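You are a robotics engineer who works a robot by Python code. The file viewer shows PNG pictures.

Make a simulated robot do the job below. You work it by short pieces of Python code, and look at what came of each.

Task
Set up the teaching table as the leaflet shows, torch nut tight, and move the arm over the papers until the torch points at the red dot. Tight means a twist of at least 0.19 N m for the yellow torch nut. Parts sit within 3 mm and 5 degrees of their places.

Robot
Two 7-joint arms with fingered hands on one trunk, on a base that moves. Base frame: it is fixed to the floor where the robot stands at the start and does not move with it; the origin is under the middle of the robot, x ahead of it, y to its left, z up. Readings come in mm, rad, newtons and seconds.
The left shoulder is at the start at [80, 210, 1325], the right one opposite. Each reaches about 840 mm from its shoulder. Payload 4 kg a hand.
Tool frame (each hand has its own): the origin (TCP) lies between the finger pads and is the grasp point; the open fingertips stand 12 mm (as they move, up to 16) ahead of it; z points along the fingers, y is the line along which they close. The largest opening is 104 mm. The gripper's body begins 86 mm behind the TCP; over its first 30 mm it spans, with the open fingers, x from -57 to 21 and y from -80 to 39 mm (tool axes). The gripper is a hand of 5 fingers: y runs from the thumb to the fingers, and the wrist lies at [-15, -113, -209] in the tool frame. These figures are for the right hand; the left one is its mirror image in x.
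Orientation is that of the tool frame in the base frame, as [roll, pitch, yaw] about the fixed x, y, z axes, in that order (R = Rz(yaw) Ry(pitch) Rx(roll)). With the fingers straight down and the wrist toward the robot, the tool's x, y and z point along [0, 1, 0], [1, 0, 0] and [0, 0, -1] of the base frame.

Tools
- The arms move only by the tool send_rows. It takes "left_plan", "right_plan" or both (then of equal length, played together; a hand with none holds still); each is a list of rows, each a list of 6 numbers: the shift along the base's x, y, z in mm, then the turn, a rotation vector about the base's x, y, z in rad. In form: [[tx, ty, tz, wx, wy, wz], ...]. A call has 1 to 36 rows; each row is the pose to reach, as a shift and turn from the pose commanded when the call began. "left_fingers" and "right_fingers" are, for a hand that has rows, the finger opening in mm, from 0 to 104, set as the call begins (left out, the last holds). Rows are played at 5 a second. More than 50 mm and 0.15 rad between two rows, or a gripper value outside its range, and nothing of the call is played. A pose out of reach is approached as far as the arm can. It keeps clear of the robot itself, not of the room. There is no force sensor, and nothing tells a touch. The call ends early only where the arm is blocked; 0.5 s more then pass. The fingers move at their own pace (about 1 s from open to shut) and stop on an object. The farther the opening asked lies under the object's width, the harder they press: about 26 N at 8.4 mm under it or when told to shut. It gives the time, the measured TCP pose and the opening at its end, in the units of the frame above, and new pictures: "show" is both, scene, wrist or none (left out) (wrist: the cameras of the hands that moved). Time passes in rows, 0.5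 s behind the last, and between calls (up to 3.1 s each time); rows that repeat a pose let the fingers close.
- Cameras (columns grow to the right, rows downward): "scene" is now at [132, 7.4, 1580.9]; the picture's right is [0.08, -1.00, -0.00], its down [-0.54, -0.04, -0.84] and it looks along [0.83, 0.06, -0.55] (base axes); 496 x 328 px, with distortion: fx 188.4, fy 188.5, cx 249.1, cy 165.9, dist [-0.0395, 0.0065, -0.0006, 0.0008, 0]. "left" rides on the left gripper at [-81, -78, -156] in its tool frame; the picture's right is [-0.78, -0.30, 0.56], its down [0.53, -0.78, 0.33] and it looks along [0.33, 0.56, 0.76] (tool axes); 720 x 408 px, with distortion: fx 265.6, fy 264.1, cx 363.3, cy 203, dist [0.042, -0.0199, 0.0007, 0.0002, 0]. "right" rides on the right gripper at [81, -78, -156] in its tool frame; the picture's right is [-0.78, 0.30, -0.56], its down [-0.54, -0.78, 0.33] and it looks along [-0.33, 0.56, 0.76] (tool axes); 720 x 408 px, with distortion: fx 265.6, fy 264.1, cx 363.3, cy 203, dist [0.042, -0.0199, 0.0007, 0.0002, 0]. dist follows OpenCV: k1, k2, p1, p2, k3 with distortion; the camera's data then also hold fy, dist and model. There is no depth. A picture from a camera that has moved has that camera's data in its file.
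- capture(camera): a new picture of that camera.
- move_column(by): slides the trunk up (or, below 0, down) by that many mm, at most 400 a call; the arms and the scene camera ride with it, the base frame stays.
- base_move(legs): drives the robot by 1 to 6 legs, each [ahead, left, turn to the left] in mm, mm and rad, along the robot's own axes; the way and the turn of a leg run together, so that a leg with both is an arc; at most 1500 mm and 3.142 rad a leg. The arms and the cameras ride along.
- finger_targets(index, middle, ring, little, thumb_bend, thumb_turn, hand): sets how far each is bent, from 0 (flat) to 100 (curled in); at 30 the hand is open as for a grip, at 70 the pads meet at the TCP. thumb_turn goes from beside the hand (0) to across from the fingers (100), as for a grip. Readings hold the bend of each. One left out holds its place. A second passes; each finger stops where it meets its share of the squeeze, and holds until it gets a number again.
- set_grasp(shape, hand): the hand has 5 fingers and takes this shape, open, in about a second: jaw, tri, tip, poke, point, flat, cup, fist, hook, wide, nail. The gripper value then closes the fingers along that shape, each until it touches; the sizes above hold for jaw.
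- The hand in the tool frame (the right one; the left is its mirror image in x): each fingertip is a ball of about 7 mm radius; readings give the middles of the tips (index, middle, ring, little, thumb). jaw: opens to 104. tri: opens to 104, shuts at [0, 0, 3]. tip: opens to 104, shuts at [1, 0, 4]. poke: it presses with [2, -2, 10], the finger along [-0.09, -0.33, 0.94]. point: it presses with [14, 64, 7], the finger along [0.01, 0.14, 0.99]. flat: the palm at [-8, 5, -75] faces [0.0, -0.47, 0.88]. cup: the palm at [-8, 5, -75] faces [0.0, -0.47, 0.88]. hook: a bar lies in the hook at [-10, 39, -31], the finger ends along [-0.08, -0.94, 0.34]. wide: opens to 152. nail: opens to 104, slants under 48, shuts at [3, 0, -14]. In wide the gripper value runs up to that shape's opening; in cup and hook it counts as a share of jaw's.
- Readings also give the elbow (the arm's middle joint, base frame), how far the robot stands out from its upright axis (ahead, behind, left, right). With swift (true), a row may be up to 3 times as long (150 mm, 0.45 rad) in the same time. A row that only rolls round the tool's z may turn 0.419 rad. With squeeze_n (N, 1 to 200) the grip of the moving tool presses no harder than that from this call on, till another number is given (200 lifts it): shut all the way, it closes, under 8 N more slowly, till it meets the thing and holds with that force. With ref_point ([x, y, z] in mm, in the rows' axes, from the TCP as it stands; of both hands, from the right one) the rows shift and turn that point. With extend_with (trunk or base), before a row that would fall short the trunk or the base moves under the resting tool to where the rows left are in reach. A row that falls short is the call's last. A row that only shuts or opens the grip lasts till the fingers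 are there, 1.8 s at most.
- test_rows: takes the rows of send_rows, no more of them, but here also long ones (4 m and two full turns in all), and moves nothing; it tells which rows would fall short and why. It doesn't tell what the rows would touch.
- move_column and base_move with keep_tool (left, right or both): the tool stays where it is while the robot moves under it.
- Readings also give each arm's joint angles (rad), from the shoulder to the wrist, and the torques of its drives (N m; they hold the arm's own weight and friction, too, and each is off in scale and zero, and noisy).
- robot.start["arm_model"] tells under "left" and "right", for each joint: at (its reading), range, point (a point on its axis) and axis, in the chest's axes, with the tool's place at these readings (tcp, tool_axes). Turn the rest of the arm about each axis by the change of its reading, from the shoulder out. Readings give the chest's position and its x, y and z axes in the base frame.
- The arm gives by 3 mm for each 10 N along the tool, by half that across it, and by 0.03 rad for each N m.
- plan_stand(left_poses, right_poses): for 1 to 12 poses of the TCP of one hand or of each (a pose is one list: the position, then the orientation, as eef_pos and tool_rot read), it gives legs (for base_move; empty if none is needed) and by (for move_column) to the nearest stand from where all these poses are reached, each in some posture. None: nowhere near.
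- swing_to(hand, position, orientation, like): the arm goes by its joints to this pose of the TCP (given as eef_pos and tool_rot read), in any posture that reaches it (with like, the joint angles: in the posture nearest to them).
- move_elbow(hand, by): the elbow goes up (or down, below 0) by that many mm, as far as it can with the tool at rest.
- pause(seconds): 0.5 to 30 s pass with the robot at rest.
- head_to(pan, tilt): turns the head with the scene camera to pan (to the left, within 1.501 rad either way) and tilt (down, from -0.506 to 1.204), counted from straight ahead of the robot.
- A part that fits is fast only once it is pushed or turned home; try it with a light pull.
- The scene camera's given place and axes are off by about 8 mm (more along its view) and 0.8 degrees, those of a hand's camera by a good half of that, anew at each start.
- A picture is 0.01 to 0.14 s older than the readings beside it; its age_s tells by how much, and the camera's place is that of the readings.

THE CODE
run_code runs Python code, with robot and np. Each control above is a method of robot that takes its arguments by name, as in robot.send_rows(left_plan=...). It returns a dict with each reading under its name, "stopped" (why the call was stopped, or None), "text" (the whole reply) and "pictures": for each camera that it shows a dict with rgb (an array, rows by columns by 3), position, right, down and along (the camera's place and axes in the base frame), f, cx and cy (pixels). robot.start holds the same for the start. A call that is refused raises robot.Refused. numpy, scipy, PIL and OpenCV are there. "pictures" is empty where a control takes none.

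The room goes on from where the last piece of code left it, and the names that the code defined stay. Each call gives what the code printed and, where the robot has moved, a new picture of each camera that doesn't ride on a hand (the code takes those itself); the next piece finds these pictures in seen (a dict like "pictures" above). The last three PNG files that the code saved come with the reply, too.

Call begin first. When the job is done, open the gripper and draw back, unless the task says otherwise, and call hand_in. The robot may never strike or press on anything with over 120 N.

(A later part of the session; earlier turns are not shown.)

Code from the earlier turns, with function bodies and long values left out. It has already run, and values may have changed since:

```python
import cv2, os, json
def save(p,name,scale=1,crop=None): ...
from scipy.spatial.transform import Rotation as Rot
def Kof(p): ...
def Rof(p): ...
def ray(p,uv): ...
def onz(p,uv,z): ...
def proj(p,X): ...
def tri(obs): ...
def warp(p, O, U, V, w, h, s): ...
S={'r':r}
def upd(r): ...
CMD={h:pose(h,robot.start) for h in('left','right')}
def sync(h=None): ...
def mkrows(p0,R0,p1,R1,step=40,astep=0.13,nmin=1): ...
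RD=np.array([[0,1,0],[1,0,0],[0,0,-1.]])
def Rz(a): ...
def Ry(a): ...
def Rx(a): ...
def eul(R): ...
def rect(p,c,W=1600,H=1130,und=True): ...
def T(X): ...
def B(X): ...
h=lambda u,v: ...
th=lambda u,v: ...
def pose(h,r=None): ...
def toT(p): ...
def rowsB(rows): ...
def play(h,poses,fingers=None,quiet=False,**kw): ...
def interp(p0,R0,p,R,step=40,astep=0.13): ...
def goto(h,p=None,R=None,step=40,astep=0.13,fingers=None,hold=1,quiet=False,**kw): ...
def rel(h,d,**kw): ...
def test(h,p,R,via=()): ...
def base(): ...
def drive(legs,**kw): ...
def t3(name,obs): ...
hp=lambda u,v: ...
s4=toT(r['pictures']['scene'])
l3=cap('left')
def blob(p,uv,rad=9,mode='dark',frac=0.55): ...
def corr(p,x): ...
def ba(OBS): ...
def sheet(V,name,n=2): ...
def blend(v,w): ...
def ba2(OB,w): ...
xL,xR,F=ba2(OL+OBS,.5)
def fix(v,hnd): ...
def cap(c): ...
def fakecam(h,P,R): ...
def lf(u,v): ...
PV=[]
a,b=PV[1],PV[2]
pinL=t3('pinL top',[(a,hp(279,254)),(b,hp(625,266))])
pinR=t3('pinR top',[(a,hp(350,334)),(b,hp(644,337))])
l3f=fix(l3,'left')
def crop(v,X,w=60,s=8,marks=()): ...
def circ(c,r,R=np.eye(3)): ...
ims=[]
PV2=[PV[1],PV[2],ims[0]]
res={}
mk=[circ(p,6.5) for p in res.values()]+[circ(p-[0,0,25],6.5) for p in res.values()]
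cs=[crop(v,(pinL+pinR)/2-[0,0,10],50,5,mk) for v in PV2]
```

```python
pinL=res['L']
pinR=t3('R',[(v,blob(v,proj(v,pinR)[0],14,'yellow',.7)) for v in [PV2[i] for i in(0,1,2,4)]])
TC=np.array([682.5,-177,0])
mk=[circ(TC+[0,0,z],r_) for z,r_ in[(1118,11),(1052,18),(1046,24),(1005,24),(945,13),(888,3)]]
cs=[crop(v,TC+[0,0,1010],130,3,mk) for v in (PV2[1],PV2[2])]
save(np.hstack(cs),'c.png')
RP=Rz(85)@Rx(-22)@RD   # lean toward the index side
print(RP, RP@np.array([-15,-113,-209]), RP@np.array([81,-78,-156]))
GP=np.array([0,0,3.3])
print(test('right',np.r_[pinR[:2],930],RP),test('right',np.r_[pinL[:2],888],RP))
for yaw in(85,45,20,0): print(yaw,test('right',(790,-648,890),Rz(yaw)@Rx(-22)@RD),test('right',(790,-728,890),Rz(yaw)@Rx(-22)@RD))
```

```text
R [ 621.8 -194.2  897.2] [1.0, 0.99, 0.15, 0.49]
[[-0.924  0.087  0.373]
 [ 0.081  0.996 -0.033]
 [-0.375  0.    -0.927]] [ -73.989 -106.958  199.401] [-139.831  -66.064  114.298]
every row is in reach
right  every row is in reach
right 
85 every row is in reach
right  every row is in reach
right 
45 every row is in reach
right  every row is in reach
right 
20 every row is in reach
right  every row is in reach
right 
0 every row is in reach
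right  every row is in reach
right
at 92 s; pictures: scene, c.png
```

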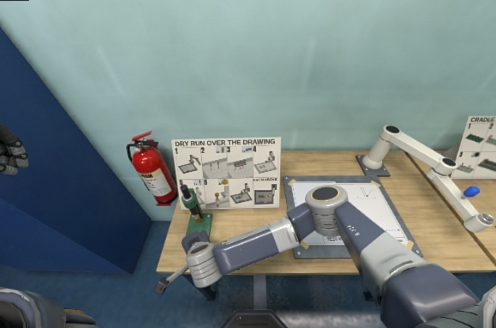

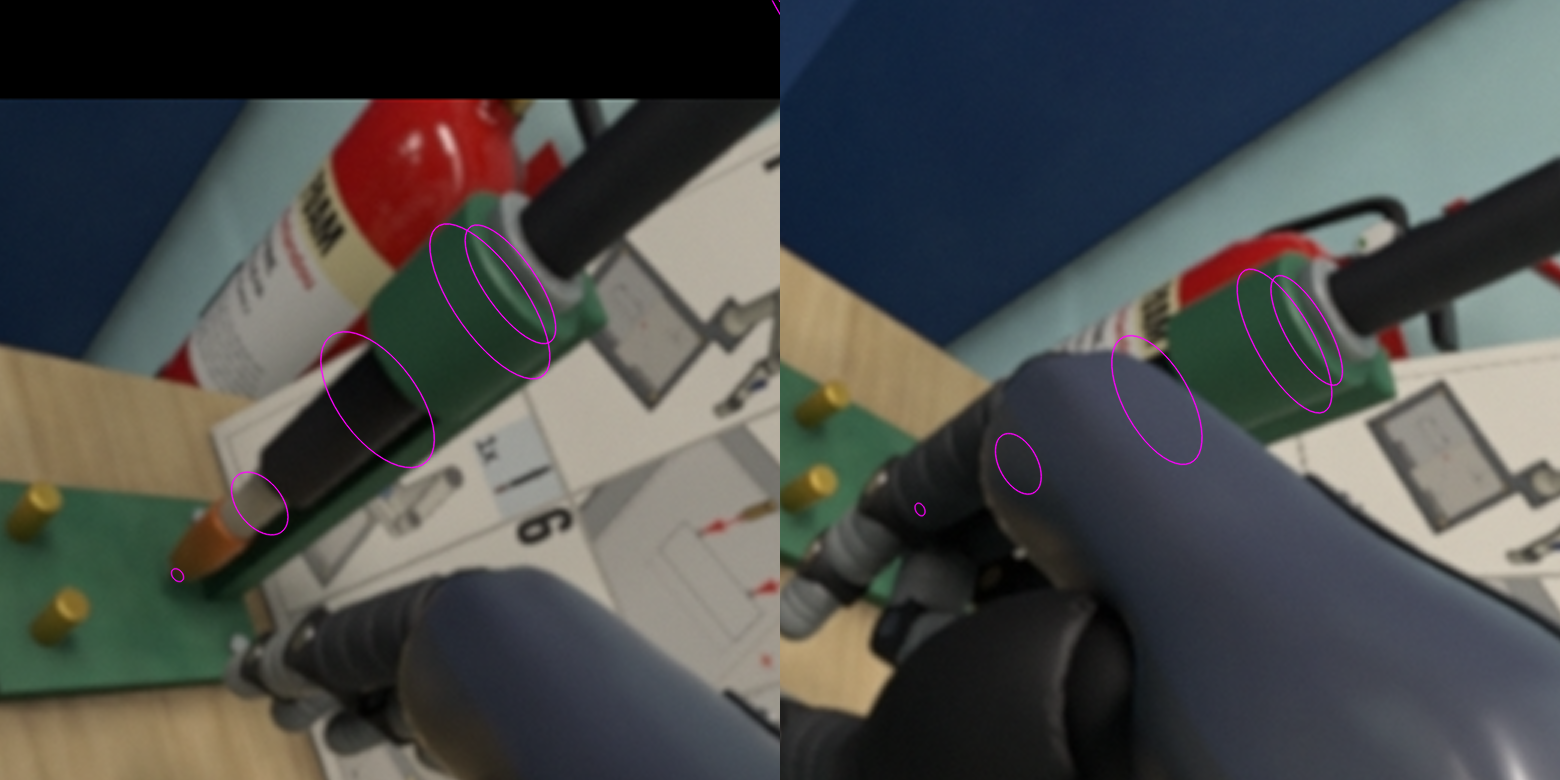

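```python
GP=np.array([0,1.2,3.3])
def tcp_for(pt,R,g): return np.array(pt,float)-R@g
goto('right',(560,-215,950),RP,fingers=30,step=25)
r=goto('right',tcp_for(np.r_[pinR[:2],918],RP,GP),RP,hold=4,step=15); print(T(r['right_elbow']))
v=cap('right'); P,R=v['tool']; print(P+R@GP, Rot.from_matrix(R@RP.T).as_rotvec())
def tips(v,h='right',r=None):
    P,R=v['tool']; return [P+R@np.array(t) for t in (r or S['r'])[h+'_fingertips']]
def ball(v,c,r):
    d=np.array(c)-v['position']; d/=np.linalg.norm(d); u=np.cross(d,[0,0,1.]);u/=np.linalg.norm(u); return circ(c,r,np.array([u,np.cross(d,u),d]).T)
tp=tips(v)
save(crop(v,P,70,8,[ball(v,tp[i],7) for i in(0,1,4)]+[circ(pinR,6.5),circ(pinR-[0,0,25],6.5)]),'c.png'); save(v,'r.png',2)
```

```text
right at [ 561.1 -214.9  947.3] err [ 1.1  0.1 -2.7] [0.003 0.002 0.005] w 28.2 t 94.5
right at [ 621.9 -195.9  919.8] err [ 1.4 -0.5 -1.3] [0.002 0.002 0.   ] w 28.2 t 96.4
[ 589.298 -556.889 1279.   ]
[ 622.938 -195.259  915.92 ] [0.002 0.002 0.002]
at 96 s; pictures: scene, c.png, r.png
```

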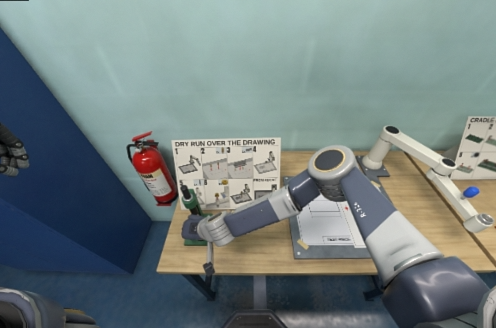

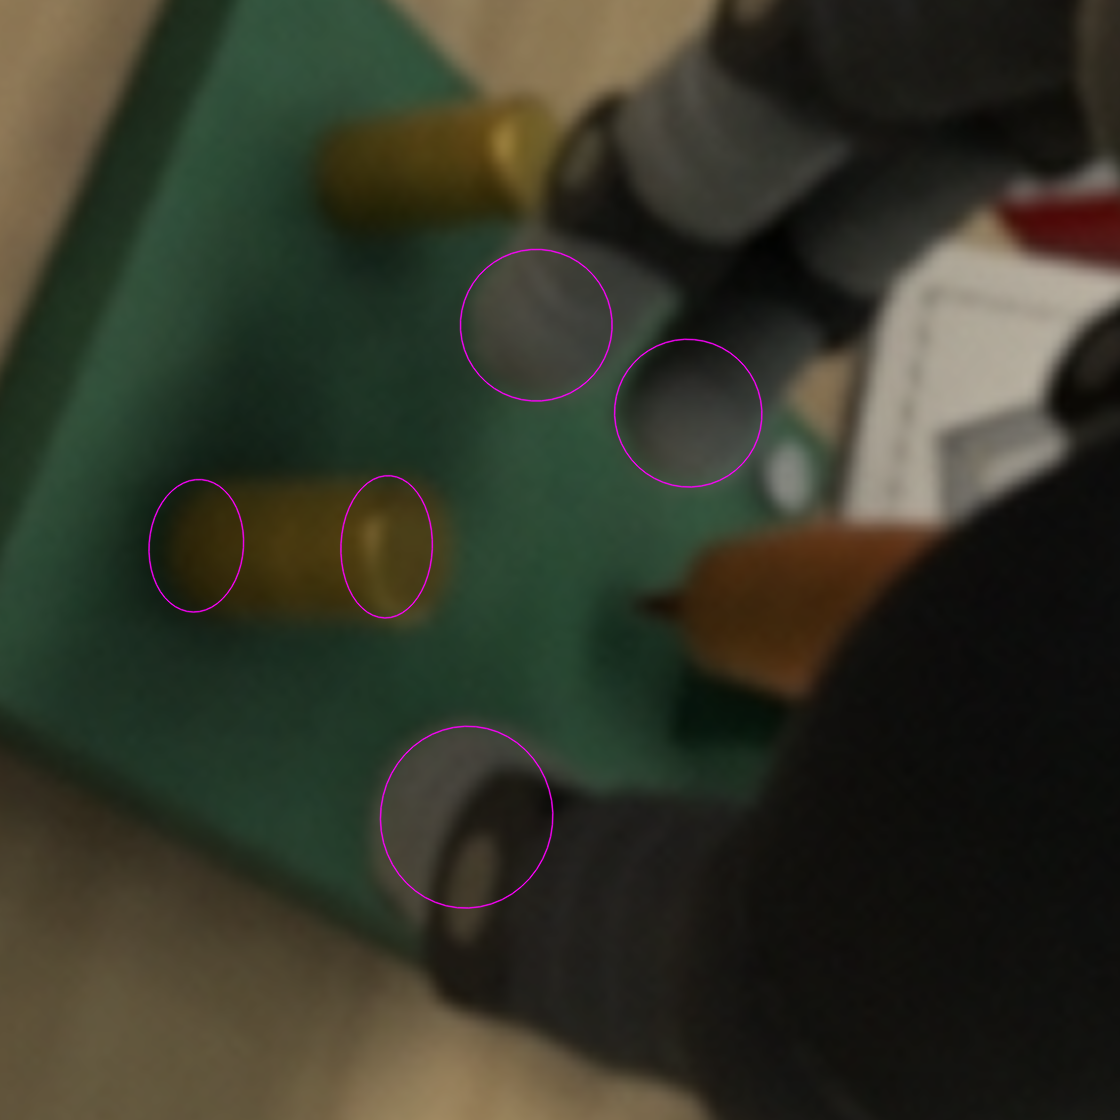

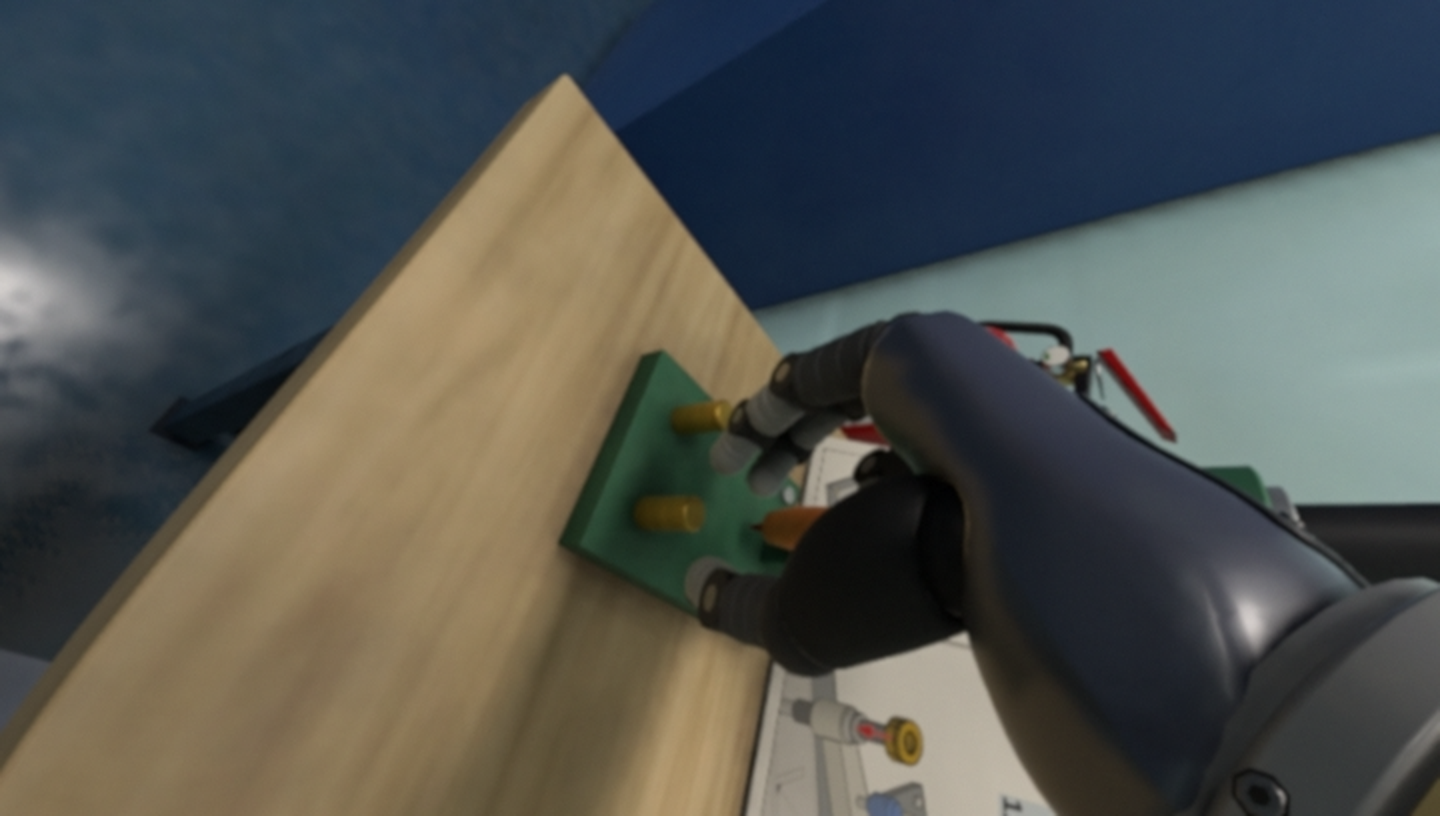

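```python
goto('right',fingers=24,hold=2,quiet=True)
r=goto('right',tcp_for(np.r_[pinR[:2]+[-0.5,0.3],890],RP,GP),RP,hold=3,step=8)
v=cap('right'); P,R=v['tool']; print(P+R@GP); tp=tips(v)
c1=crop(v,P,60,6,[ball(v,tp[i],7) for i in(0,1,4)]+[circ(pinR+[0,0,1.5],6.5),circ(pinR-[0,0,23],6.5)])
r=goto('right',fingers=0,hold=6,squeeze_n=12); print(r['right_fingertips'])
v=cap('right'); P,R=v['tool']; print(P+R@GP); tp=tips(v)
c2=crop(v,P,60,6,[ball(v,tp[i],7) for i in(0,1,4)]+[circ(pinR+[0,0,1.5],6.5),circ(pinR-[0,0,23],6.5)])
save(np.hstack([c1,c2]),'c.png')
```

```text
right at [ 620.4 -195.9  890.7] err [ 0.4 -0.9 -2.4] [0.002 0.002 0.   ] w 22.6 t 98.9
[ 622.002 -195.274  887.849]
right at [ 620.3 -195.8  890.6] err [ 0.3 -0.8 -2.5] [0.002 0.002 0.   ] w 6.8 t 101.4
[[9.1, 10.7, 4.1], [-8.4, 9.8, 3.4], [-24.7, -5.7, -64.8], [-35.8, -5.0, -70.3], [-0.2, -9.6, 1.9]]
[ 621.946 -195.144  887.766]
at 101 s; pictures: scene, c.png
```

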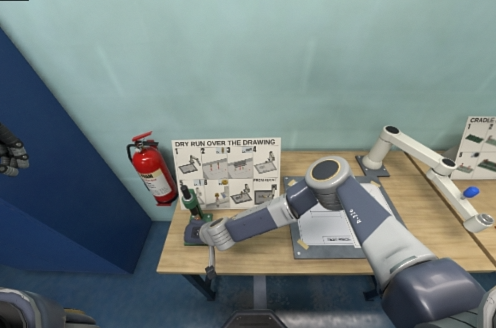

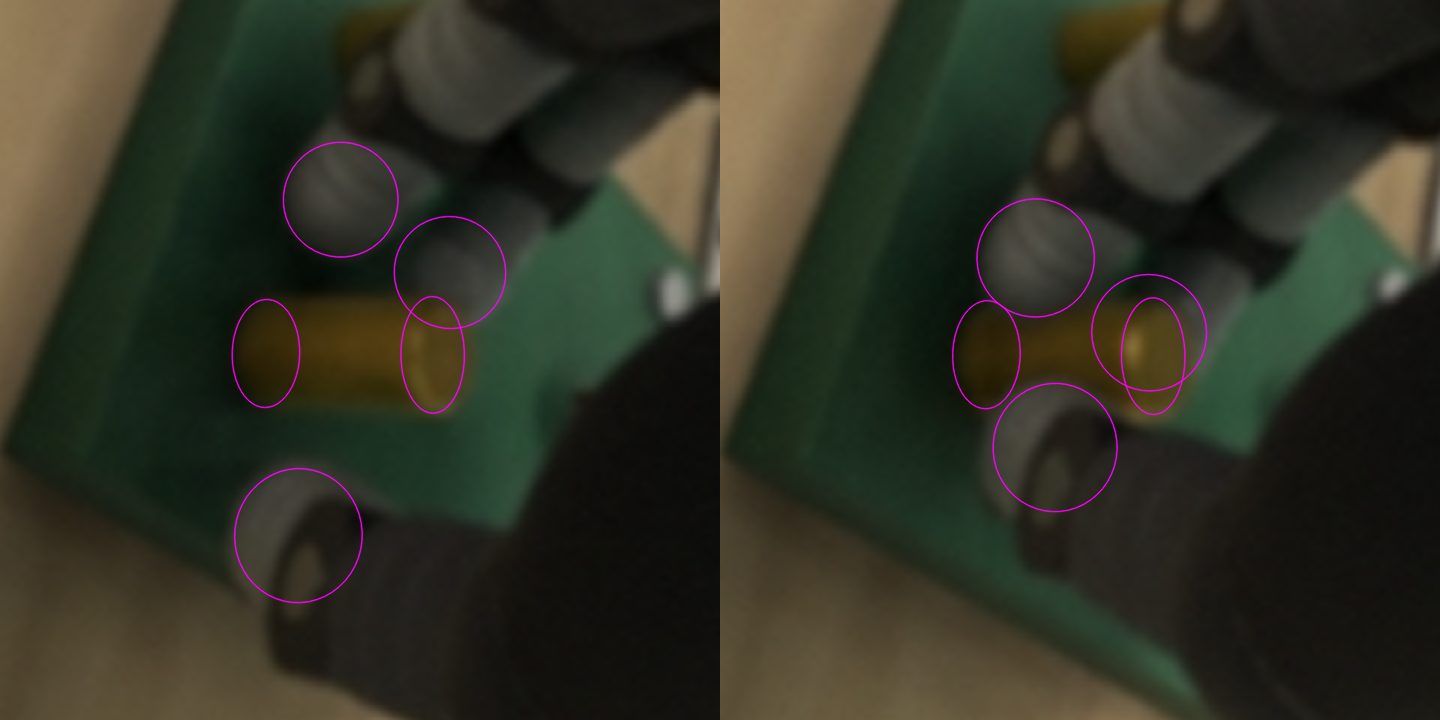

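```python
vg=v; Pg,Rg=v['tool']; pin_tool=Rg.T@(pinR+[0,0,1.5]-Pg); ax_tool=Rg.T@np.array([0,0,1.]); print(pin_tool,ax_tool)
r=rel('right',(0,0,24),step=4,hold=2); print(r['right_fingertips'])
v=cap('right'); P,R=v['tool']; top=P+R@pin_tool; ax=R@ax_tool
def pinmarks(top,ax=np.array([0,0,1.])): return [circ(top,6.2),circ(top-ax*24.5,6.2),circ(top-ax*34,4)]
save(crop(v,P,60,8,pinmarks(top,ax)),'c.png')
```

```text
[-3.869  2.141 -6.926] [-0.372  0.002 -0.928]
right at [ 618.7 -195.7  915.1] err [-1.3 -0.7 -2. ] [0.002 0.002 0.   ] w 5.9 t 103.1
[[7.7, 8.3, 3.7], [-9.2, 9.1, 2.3], [-25.7, -4.0, -66.4], [-37.0, -4.6, -70.1], [-0.3, -10.3, 2.6]]
at 103 s; pictures: scene, c.png
```

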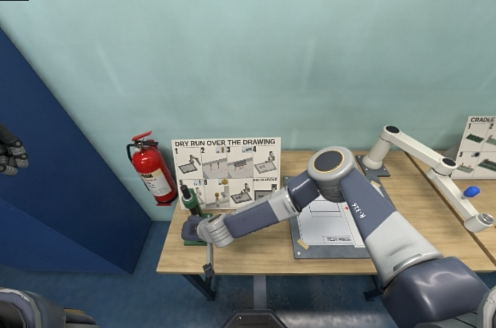

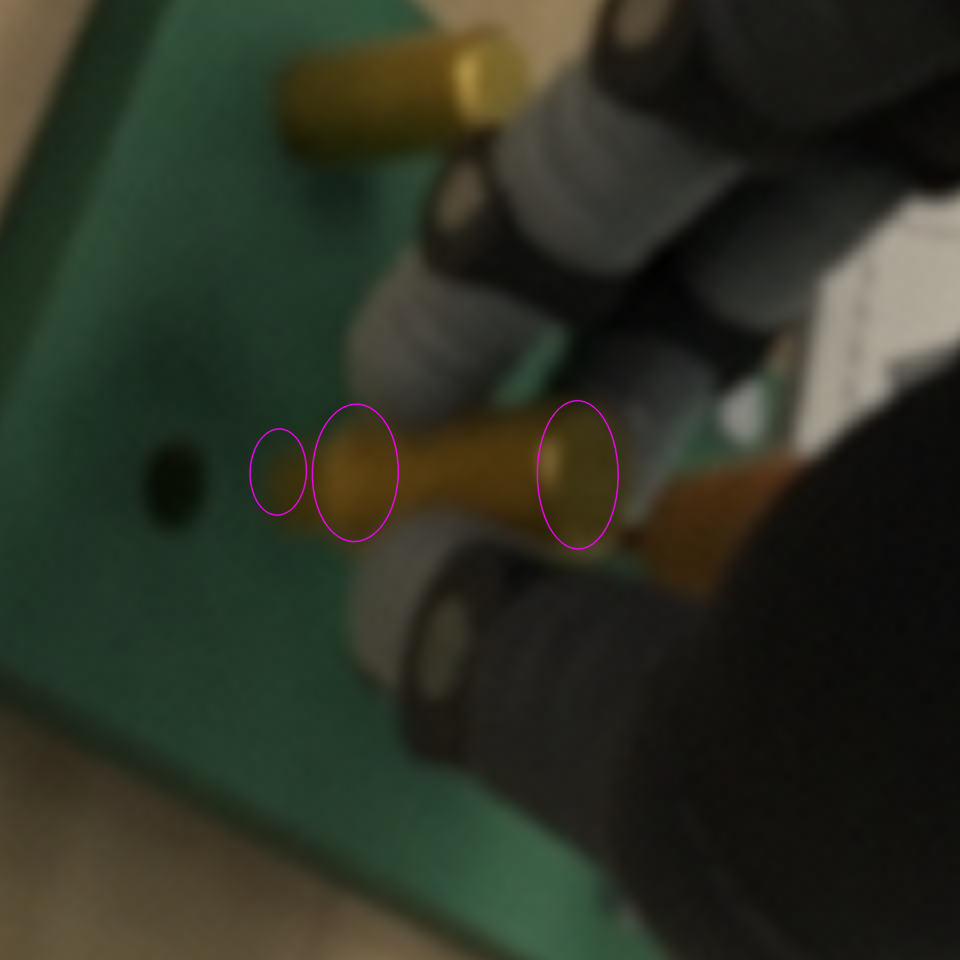

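```python
rel('right',(-25,-30,25),step=20,quiet=True)
RI=Rz(60)@Rx(-22)@RD
goto('right',(640,-420,990),RI,quiet=True)
tip_tool=pin_tool-34*ax_tool
r=goto('right',tcp_for(F['hR']+[0,0,25],RI,tip_tool),RI,hold=3); print(T(r['right_elbow']))
v=cap('right'); P,R=v['tool']; top=P+R@pin_tool; ax=R@ax_tool
save(crop(v,P,60,8,pinmarks(top,ax)+[circ(F['hR'],4)]),'c.png'); save(v,'r.png',2)
for Pq,Rq in [((800,-570,930),Rz(-60)@Rx(25)@RD),((790,-600,930),Rz(-20)@Rx(0)@RD),((840,-600,930),Rz(-60)@Rx(10)@RD)]:
    c=fakecam('left',Pq,Rq); print(c['position'],proj(c,[F['hR'],F['hR']+[0,0,60],F['hL']]).round().tolist(),test('left',Pq,Rq,via=[((650,-400,1250),RD)]))
```

```text
right at [ 785.2 -731.6  921.5] err [-2.  -2.3 -1.1] [ 0.002  0.001 -0.001] w 5.8 t 108.4
[ 480.58  -838.329 1348.8  ]
[ 641.645 -577.482 1032.419] [[420.0, 73.0], [363.0, 45.0], [424.0, 161.0]] every row is in reach
left 
[ 692.821 -654.443 1082.362] [[504.0, 153.0], [489.0, 108.0], [436.0, 228.0]] every row is in reach
left 
[ 708.759 -591.828 1065.392] [[466.0, 111.0], [429.0, 69.0], [466.0, 203.0]] left hand would fall short: row 10 (row 10: joint 4 at its end (1 is at the shoulder); short by 11.0 mm and 0.017 rad; the last pose is in reach with the trunk moved by -50.0 mm; with extend_with the robot looks for a place from which the rows are in reach)
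left
at 108 s; pictures: scene, c.png, r.png
```

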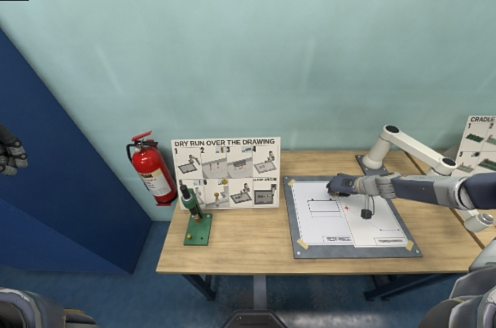

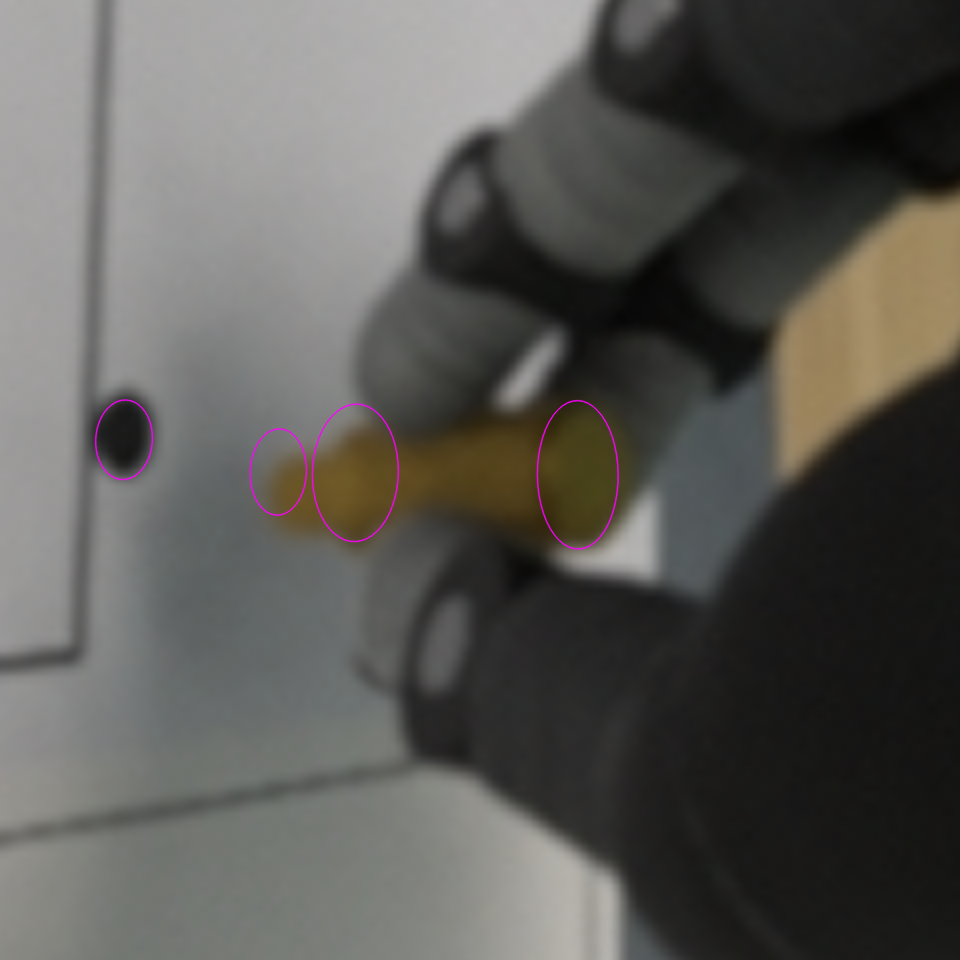

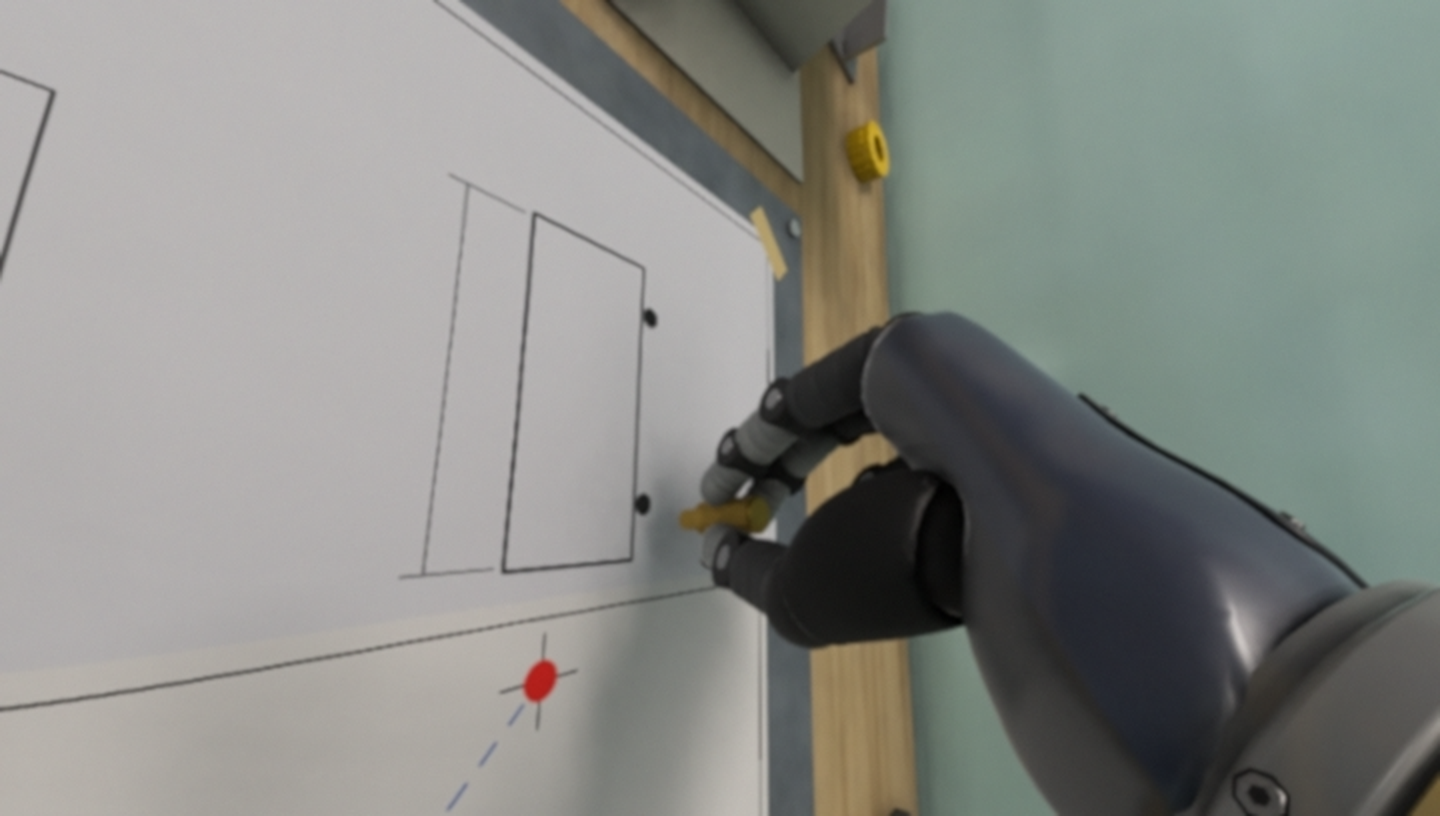

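```python
goto('left',(600,-330,1280),Rz(-30)@RD,quiet=True)
RLV=Rz(-55)@Rx(25)@RD
r=goto('left',(700,-540,1080),RLV); print(T(r['left_elbow']))
r=goto('left',(770,-590,935),RLV,hold=3); print(T(r['left_elbow']))
w=cap('left'); v=cap('right'); P,R=v['tool']; top=P+R@pin_tool; ax=R@ax_tool
save(np.hstack([crop(x,top-ax*30,45,8,pinmarks(top,ax)+[circ(F['hR'],4)]) for x in(v,w)]),'c.png'); save(w,'l.png',2)
```

```text
left at [ 701.2 -541.3 1081.4] err [ 1.2 -1.3  1.4] [ 0.004 -0.     0.001] w 4.6 t 114.3
[ 593.465 -199.666 1339.1  ]
left at [ 770.6 -590.9  933.2] err [ 0.6 -0.9 -1.8] [ 0.002 -0.001 -0.   ] w 4.6 t 116.0
[ 564.534 -274.303 1250.8  ]
at 116 s; pictures: scene, c.png, l.png
```

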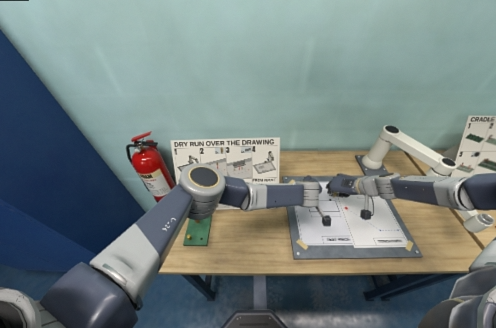

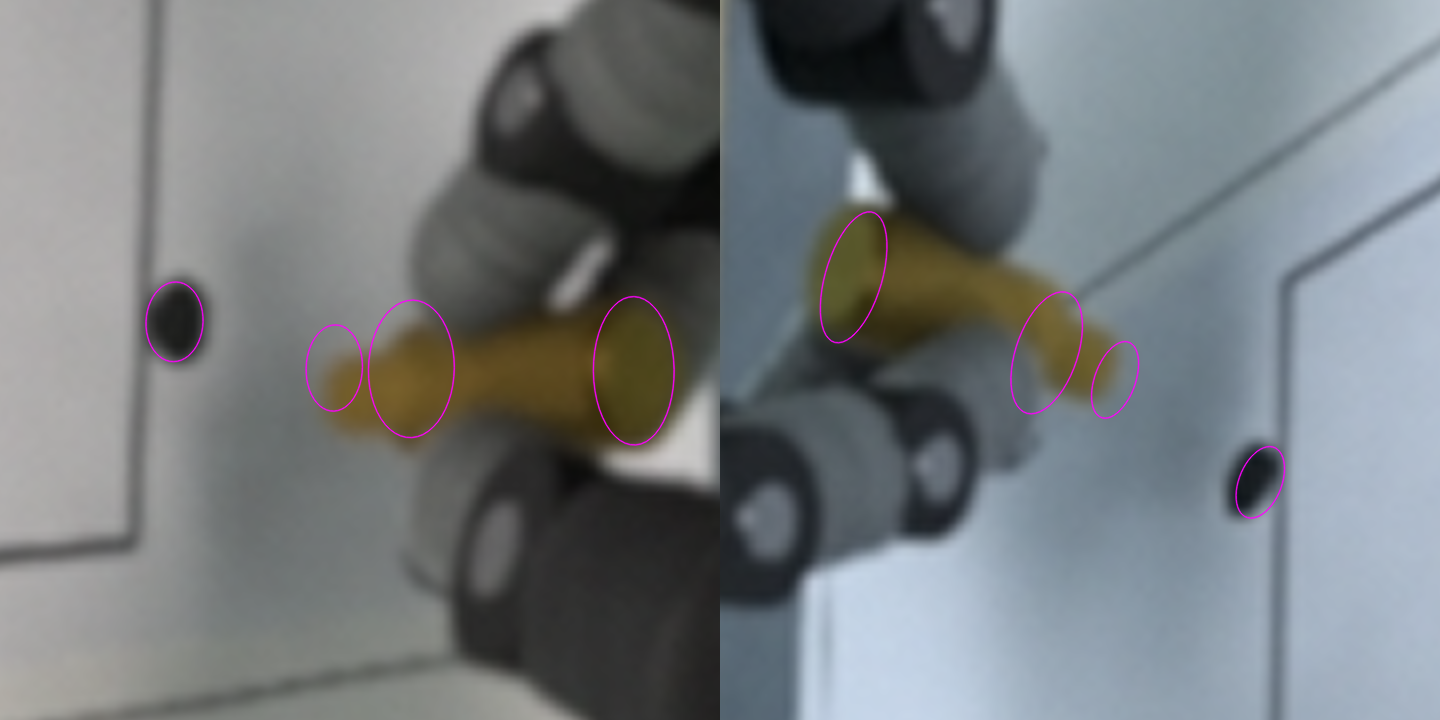

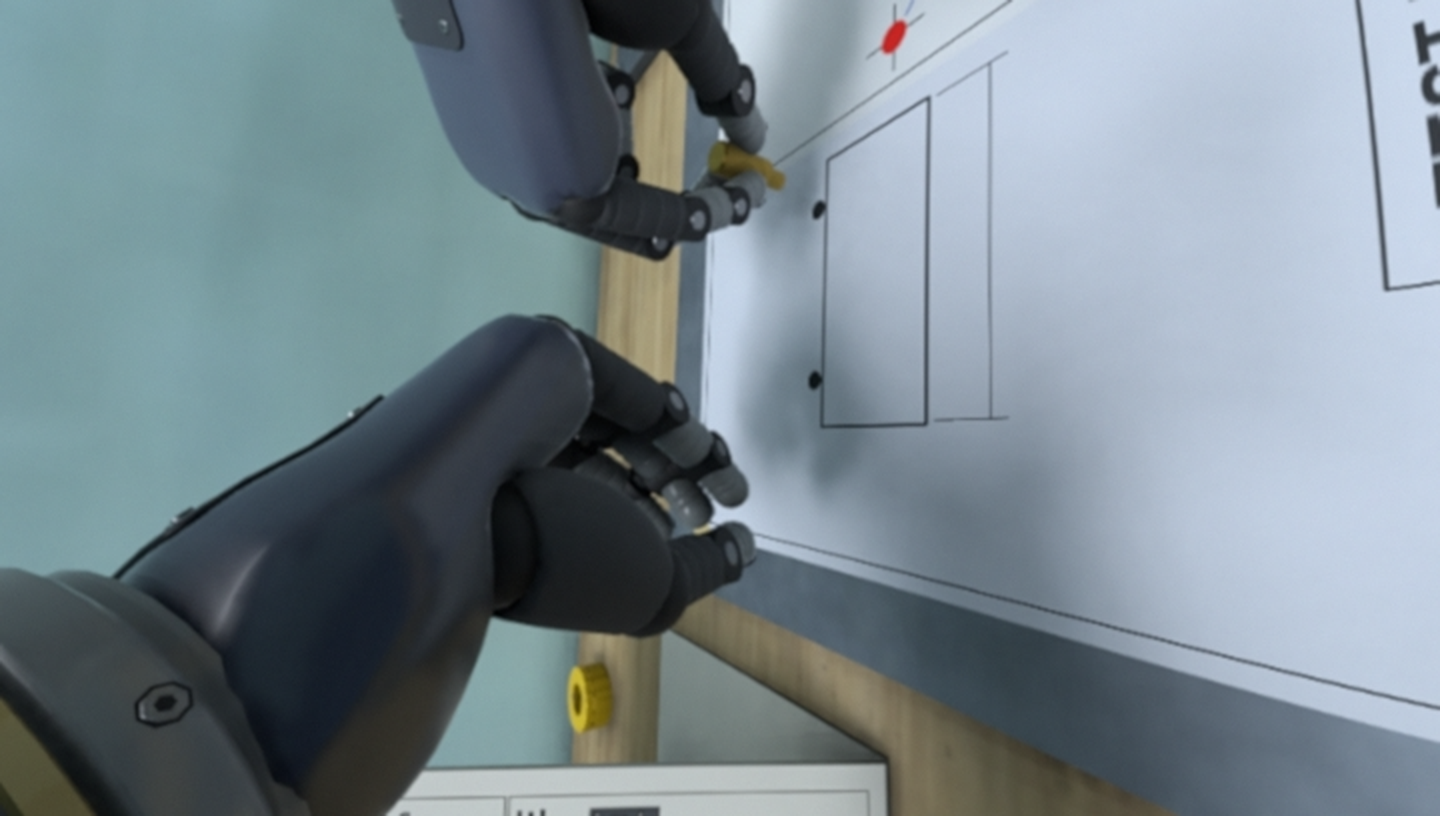

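```python
def uncrop(v,X,w,s,q):
    uv=proj(v,X)[0]; x0,y0=int(uv[0]-w),int(uv[1]-w); return np.array([(q[0]+.5)/s-.5+x0,(q[1]+.5)/s-.5+y0])
def anchor(v,X,uv):
    o,d=ray(v,uv); e=np.array(X)-o; e/=np.linalg.norm(e); Rr=Rot.from_rotvec(np.cross(d,e)).as_matrix(); q=dict(v)
    for k in('right','down','along'): q[k]=Rr@v[k]
    return q
def anch(v,k): return anchor(v,F[k],blob(v,proj(v,F[k])[0],8,'dark',.6))
C=top-ax*30
va,wa=anch(v,'hR'),anch(w,'hR')
ptop=t3('top',[(va,uncrop(v,C,45,8,(637,374))),(wa,uncrop(w,C,45,8,(128,272)))])
ptip=t3('tip',[(va,uncrop(v,C,45,8,(352,396))),(wa,uncrop(w,C,45,8,(380,366)))])
d=ptop-ptip; print(np.linalg.norm(d),d/np.linalg.norm(d))
ax_tool=R.T@d/np.linalg.norm(d); pin_tool=R.T@(ptop-P); tip_tool=R.T@(ptip-P); PL=np.linalg.norm(d)
def upright(Rc,axt):
    a=Rc@axt; return Rot.from_rotvec(np.cross(a,[0,0,1.])).as_matrix()@Rc
def pinmarks(top,ax=np.array([0,0,1.])): return [circ(top,6.2),circ(top-ax*24.5,6.2),circ(top-ax*PL,3.6)]
RI2=upright(CMD['right'][1],ax_tool)
off=CMD['right'][0]-P; print(off)
goto('right',tcp_for(F['hR']+[0,0,6],RI2,tip_tool)+off*0.7,RI2,hold=4,step=8)
def pinlook(k):
    global v,w,va,wa,P,R,C
    w=cap('left'); v=cap('right'); P,R=v['tool']; va,wa=v,w
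    try: pass
    finally: pass
    top=P+R@pin_tool; ax=R@ax_tool; C=F[k]+[0,0,12]; print('tip-hole',P+R@tip_tool-F[k],'axis',ax,'cmd-meas',CMD['right'][0]-P)
    save(np.hstack([crop(x,C,36,10,pinmarks(top,ax)+[circ(F[k],4),np.array([F[k],F[k]+[0,0,40]])]) for x in(v,w)]),'c.png')
pinlook('hR')
```

```text
top [ 787.7 -732.9  928.2] [0.23, 0.23]
tip [ 790.6 -735.3  893.4] [0.38, 0.38]
34.96453044344377 [-0.082  0.07   0.994]
[1.493 4.507 1.945]
right at [ 787.  -728.   904.8] err [-0.5 -2.6 -1.5] [ 0.001 -0.001  0.   ] w 6.0 t 118.1
tip-hole [ 1.456 -0.399  5.352] axis [ 0.001 -0.     1.   ] cmd-meas [-0.438  3.565  2.007]
at 118 s; pictures: scene, c.png
```

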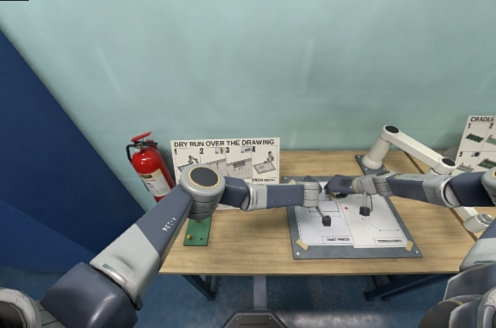

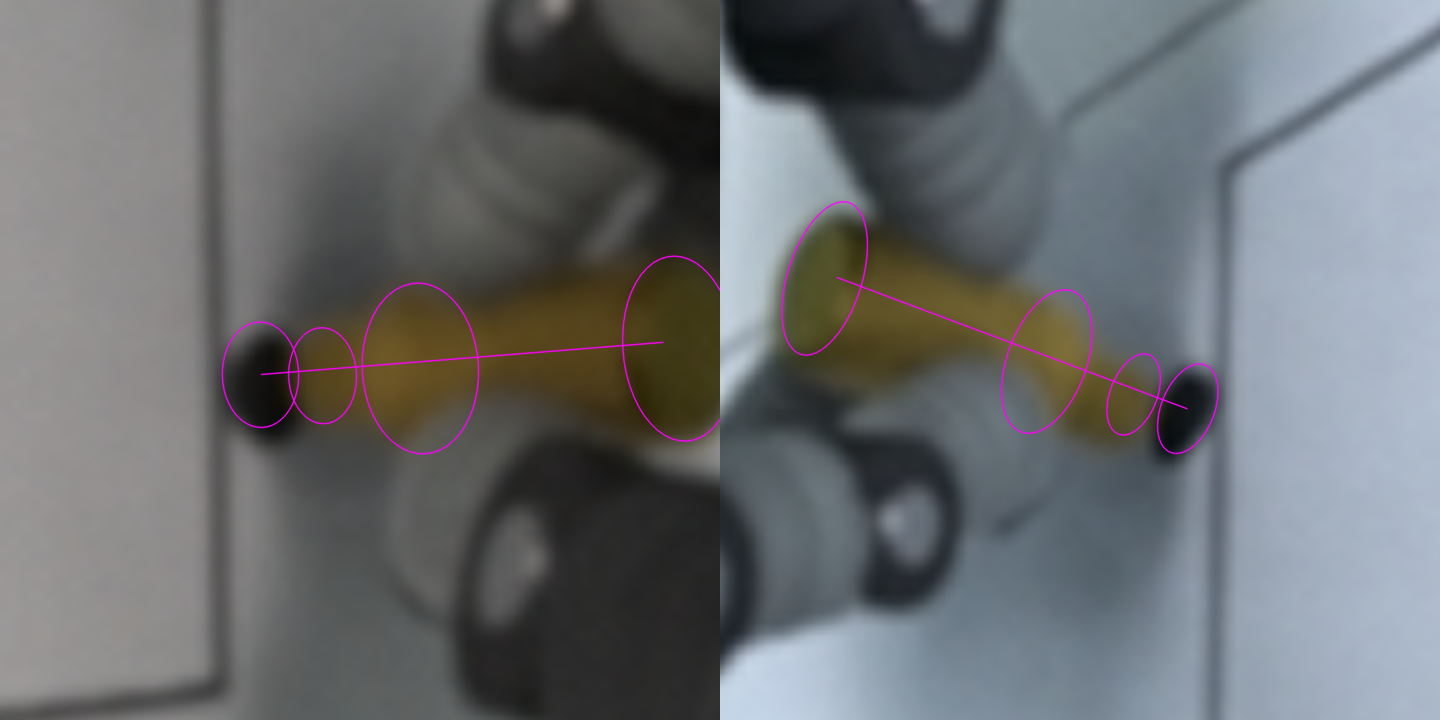

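```python
def reloff(k,hv,hw,tv,tw,W=36,s=10):
    va=anchor(v,F[k],uncrop(v,C,W,s,hv)); wa=anchor(w,F[k],uncrop(w,C,W,s,hw))
    X,e=tri([(va,uncrop(v,C,W,s,tv)),(wa,uncrop(w,C,W,s,tw))]); print(X-F[k],e); return X-F[k]
d=reloff('hR',(268,385),(462,418),(325,378),(408,404))
rel('right',(-d[0],-d[1],-d[2]+2.0),hold=3)
pinlook('hR')
```

```text
[0.445 0.206 6.077] [0.14, 0.14]
right at [ 785.2 -726.7  899.9] err [-1.9 -1.1 -2.4] [-0.001 -0.     0.001] w 6.0 t 119.0
tip-hole [-0.769  0.557  1.185] axis [0.001 0.001 1.   ] cmd-meas [1.326 2.379 2.095]
at 119 s; pictures: scene, c.png
```

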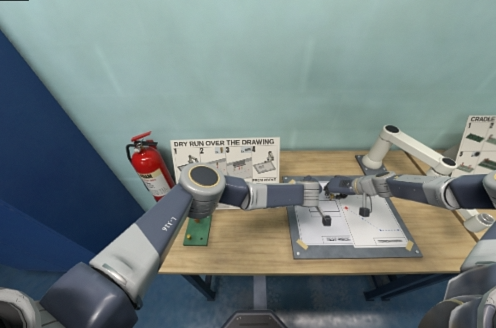

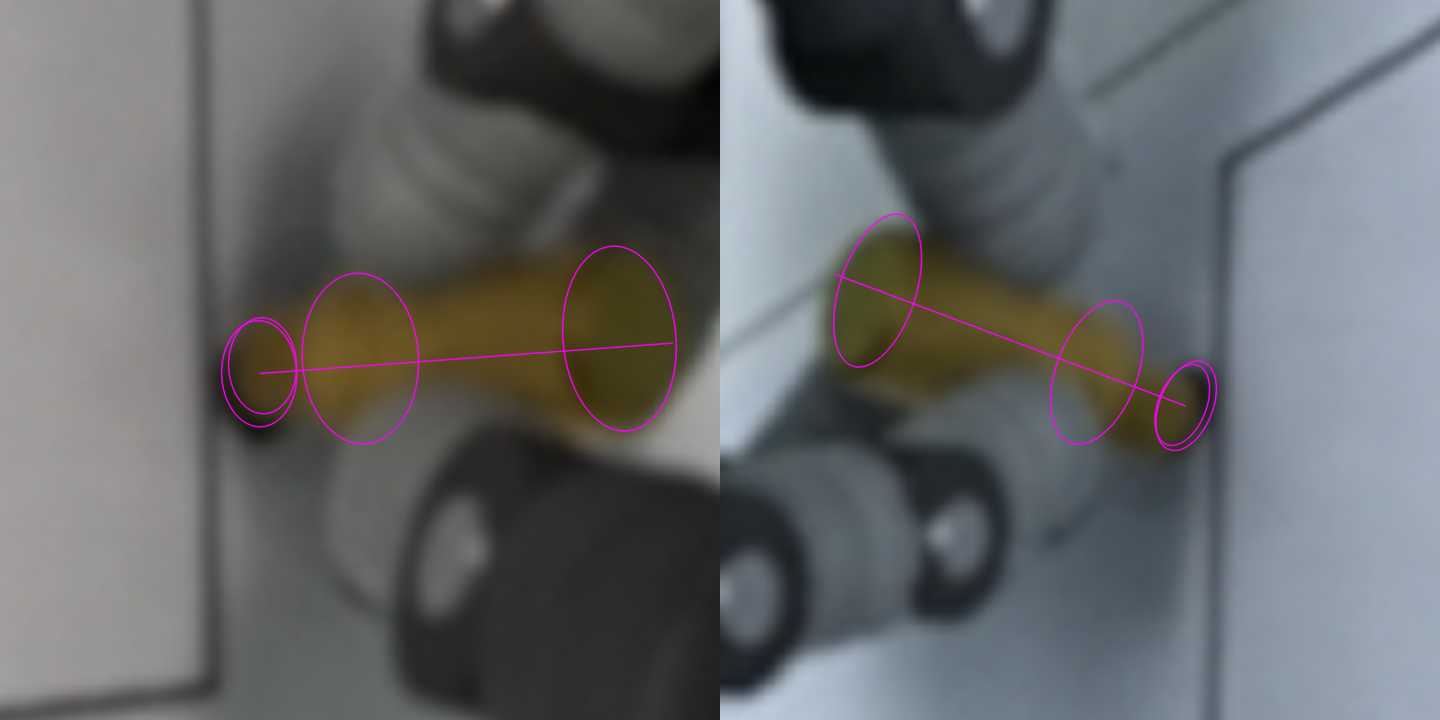

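```python
d=reloff('hR',(258,384),(461,416),(272,367),(446,412))
rel('right',(-d[0],-d[1],0),hold=2)
rel('right',(0,0,-5),step=1.5,hold=3)
pinlook('hR'); print(S['r']['right_fingertips'])
```

```text
[-1.54   1.14   3.232] [0.04, 0.04]
right at [ 788.3 -728.   900.6] err [-0.3 -1.2 -1.7] [-0.001 -0.     0.001] w 6.0 t 119.8
right at [ 788.4 -729.5  895.7] err [-0.2 -2.7 -1.6] [-0.001 -0.     0.001] w 6.0 t 121.3
tip-hole [ 1.82  -1.188 -3.958] axis [0.001 0.001 1.   ] cmd-meas [0.277 2.983 2.238]
[[7.3, 7.9, 3.8], [-8.3, 8.2, 2.9], [-25.7, -4.0, -66.4], [-37.0, -4.6, -70.1], [-0.4, -10.5, 2.0]]
at 121 s; pictures: scene, c.png
```

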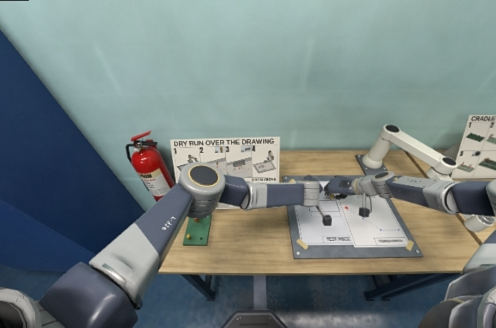

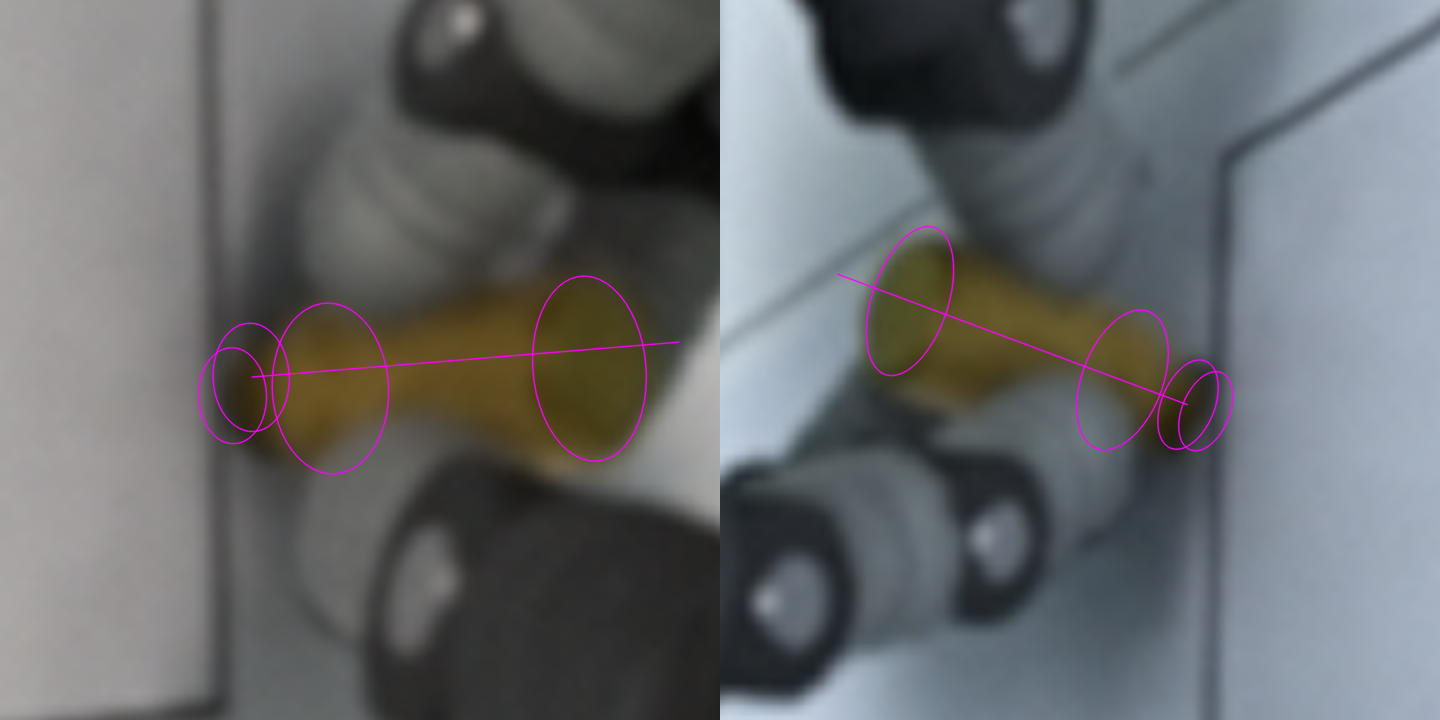

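```python
rel('right',(-0.5,0.5,-8),step=1.5,hold=3)
pinlook('hR'); print(S['r']['right_fingertips'])
```

```text
right at [ 789.2 -728.8  888.5] err [ 1.1 -2.5 -0.8] [-0.001  0.001 -0.001] w 5.9 t 123.2
tip-hole [  2.318  -0.582 -10.36 ] axis [0.001 0.001 1.   ] cmd-meas [-0.723  2.881  0.64 ]
[[8.7, 7.1, 3.0], [-8.3, 8.2, 2.9], [-25.7, -4.0, -66.4], [-37.0, -4.6, -70.1], [0.0, -10.0, 1.7]]
at 123 s; pictures: scene, c.png
```

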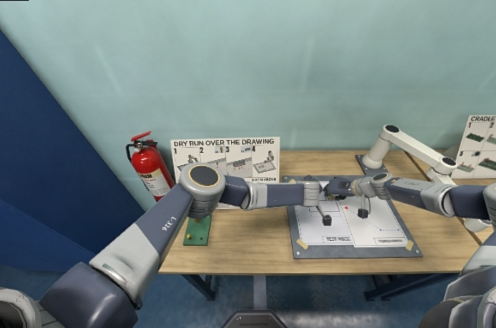

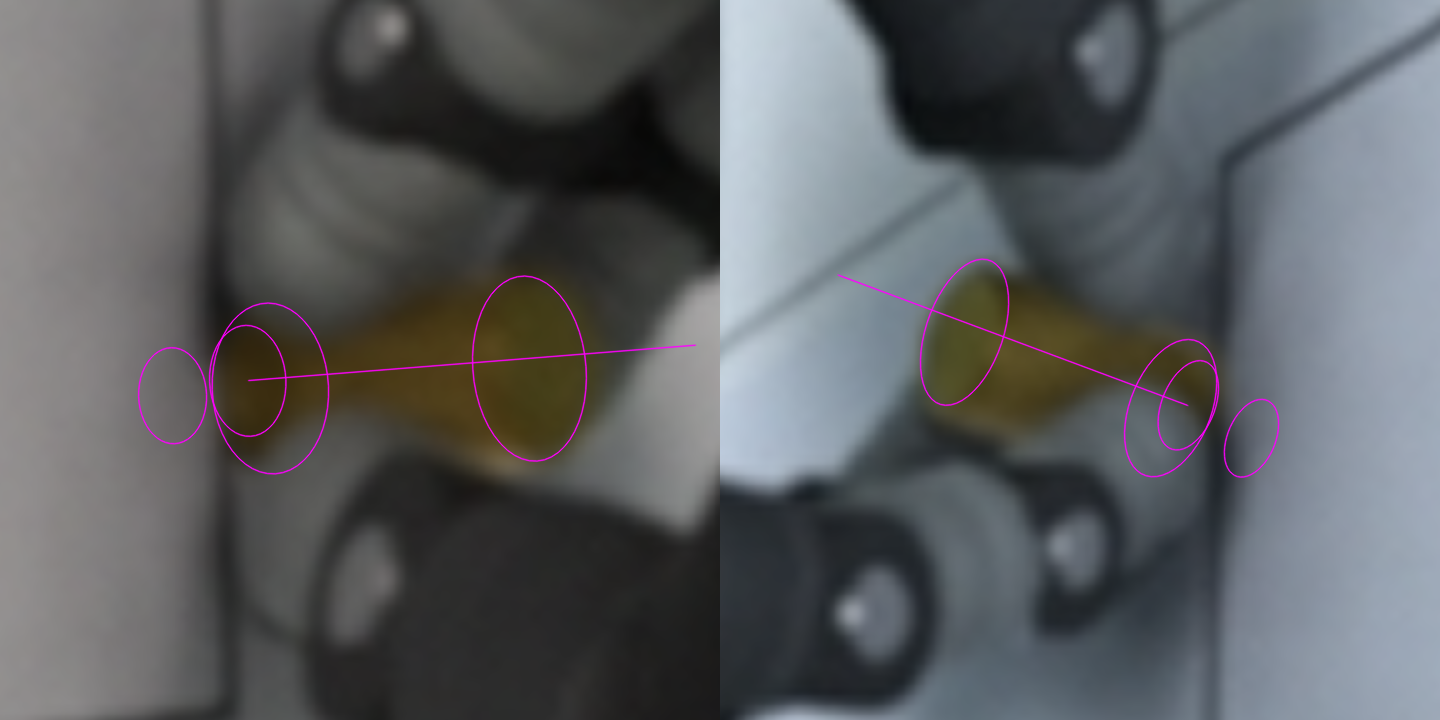

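```python
rel('right',(0,0,-2),step=1,hold=2)
goto('right',fingers=26,hold=4)
rel('right',(0,0,45),step=10,hold=2)
w=cap('left'); v=cap('right'); C=F['hR']+[0,0,12]
mk=[circ(F['hR']+[0,0,25],6.2),circ(F['hR'],6.2)]
save(np.hstack([crop(x,C,36,10,mk) for x in(v,w)]),'c.png')
```

```text
right at [ 789.1 -729.1  888. ] err [ 1.  -2.8  0.7] [ 0.001 -0.    -0.001] w 5.9 t 124.1
right at [ 787.4 -727.4  886.5] err [-0.7 -1.1 -0.8] [0.002 0.001 0.   ] w 27.5 t 126.4
right at [ 788.6 -727.2  930.3] err [ 0.5 -0.9 -2. ] [0.001 0.001 0.001] w 27.0 t 128.0
at 128 s; pictures: scene, c.png
```

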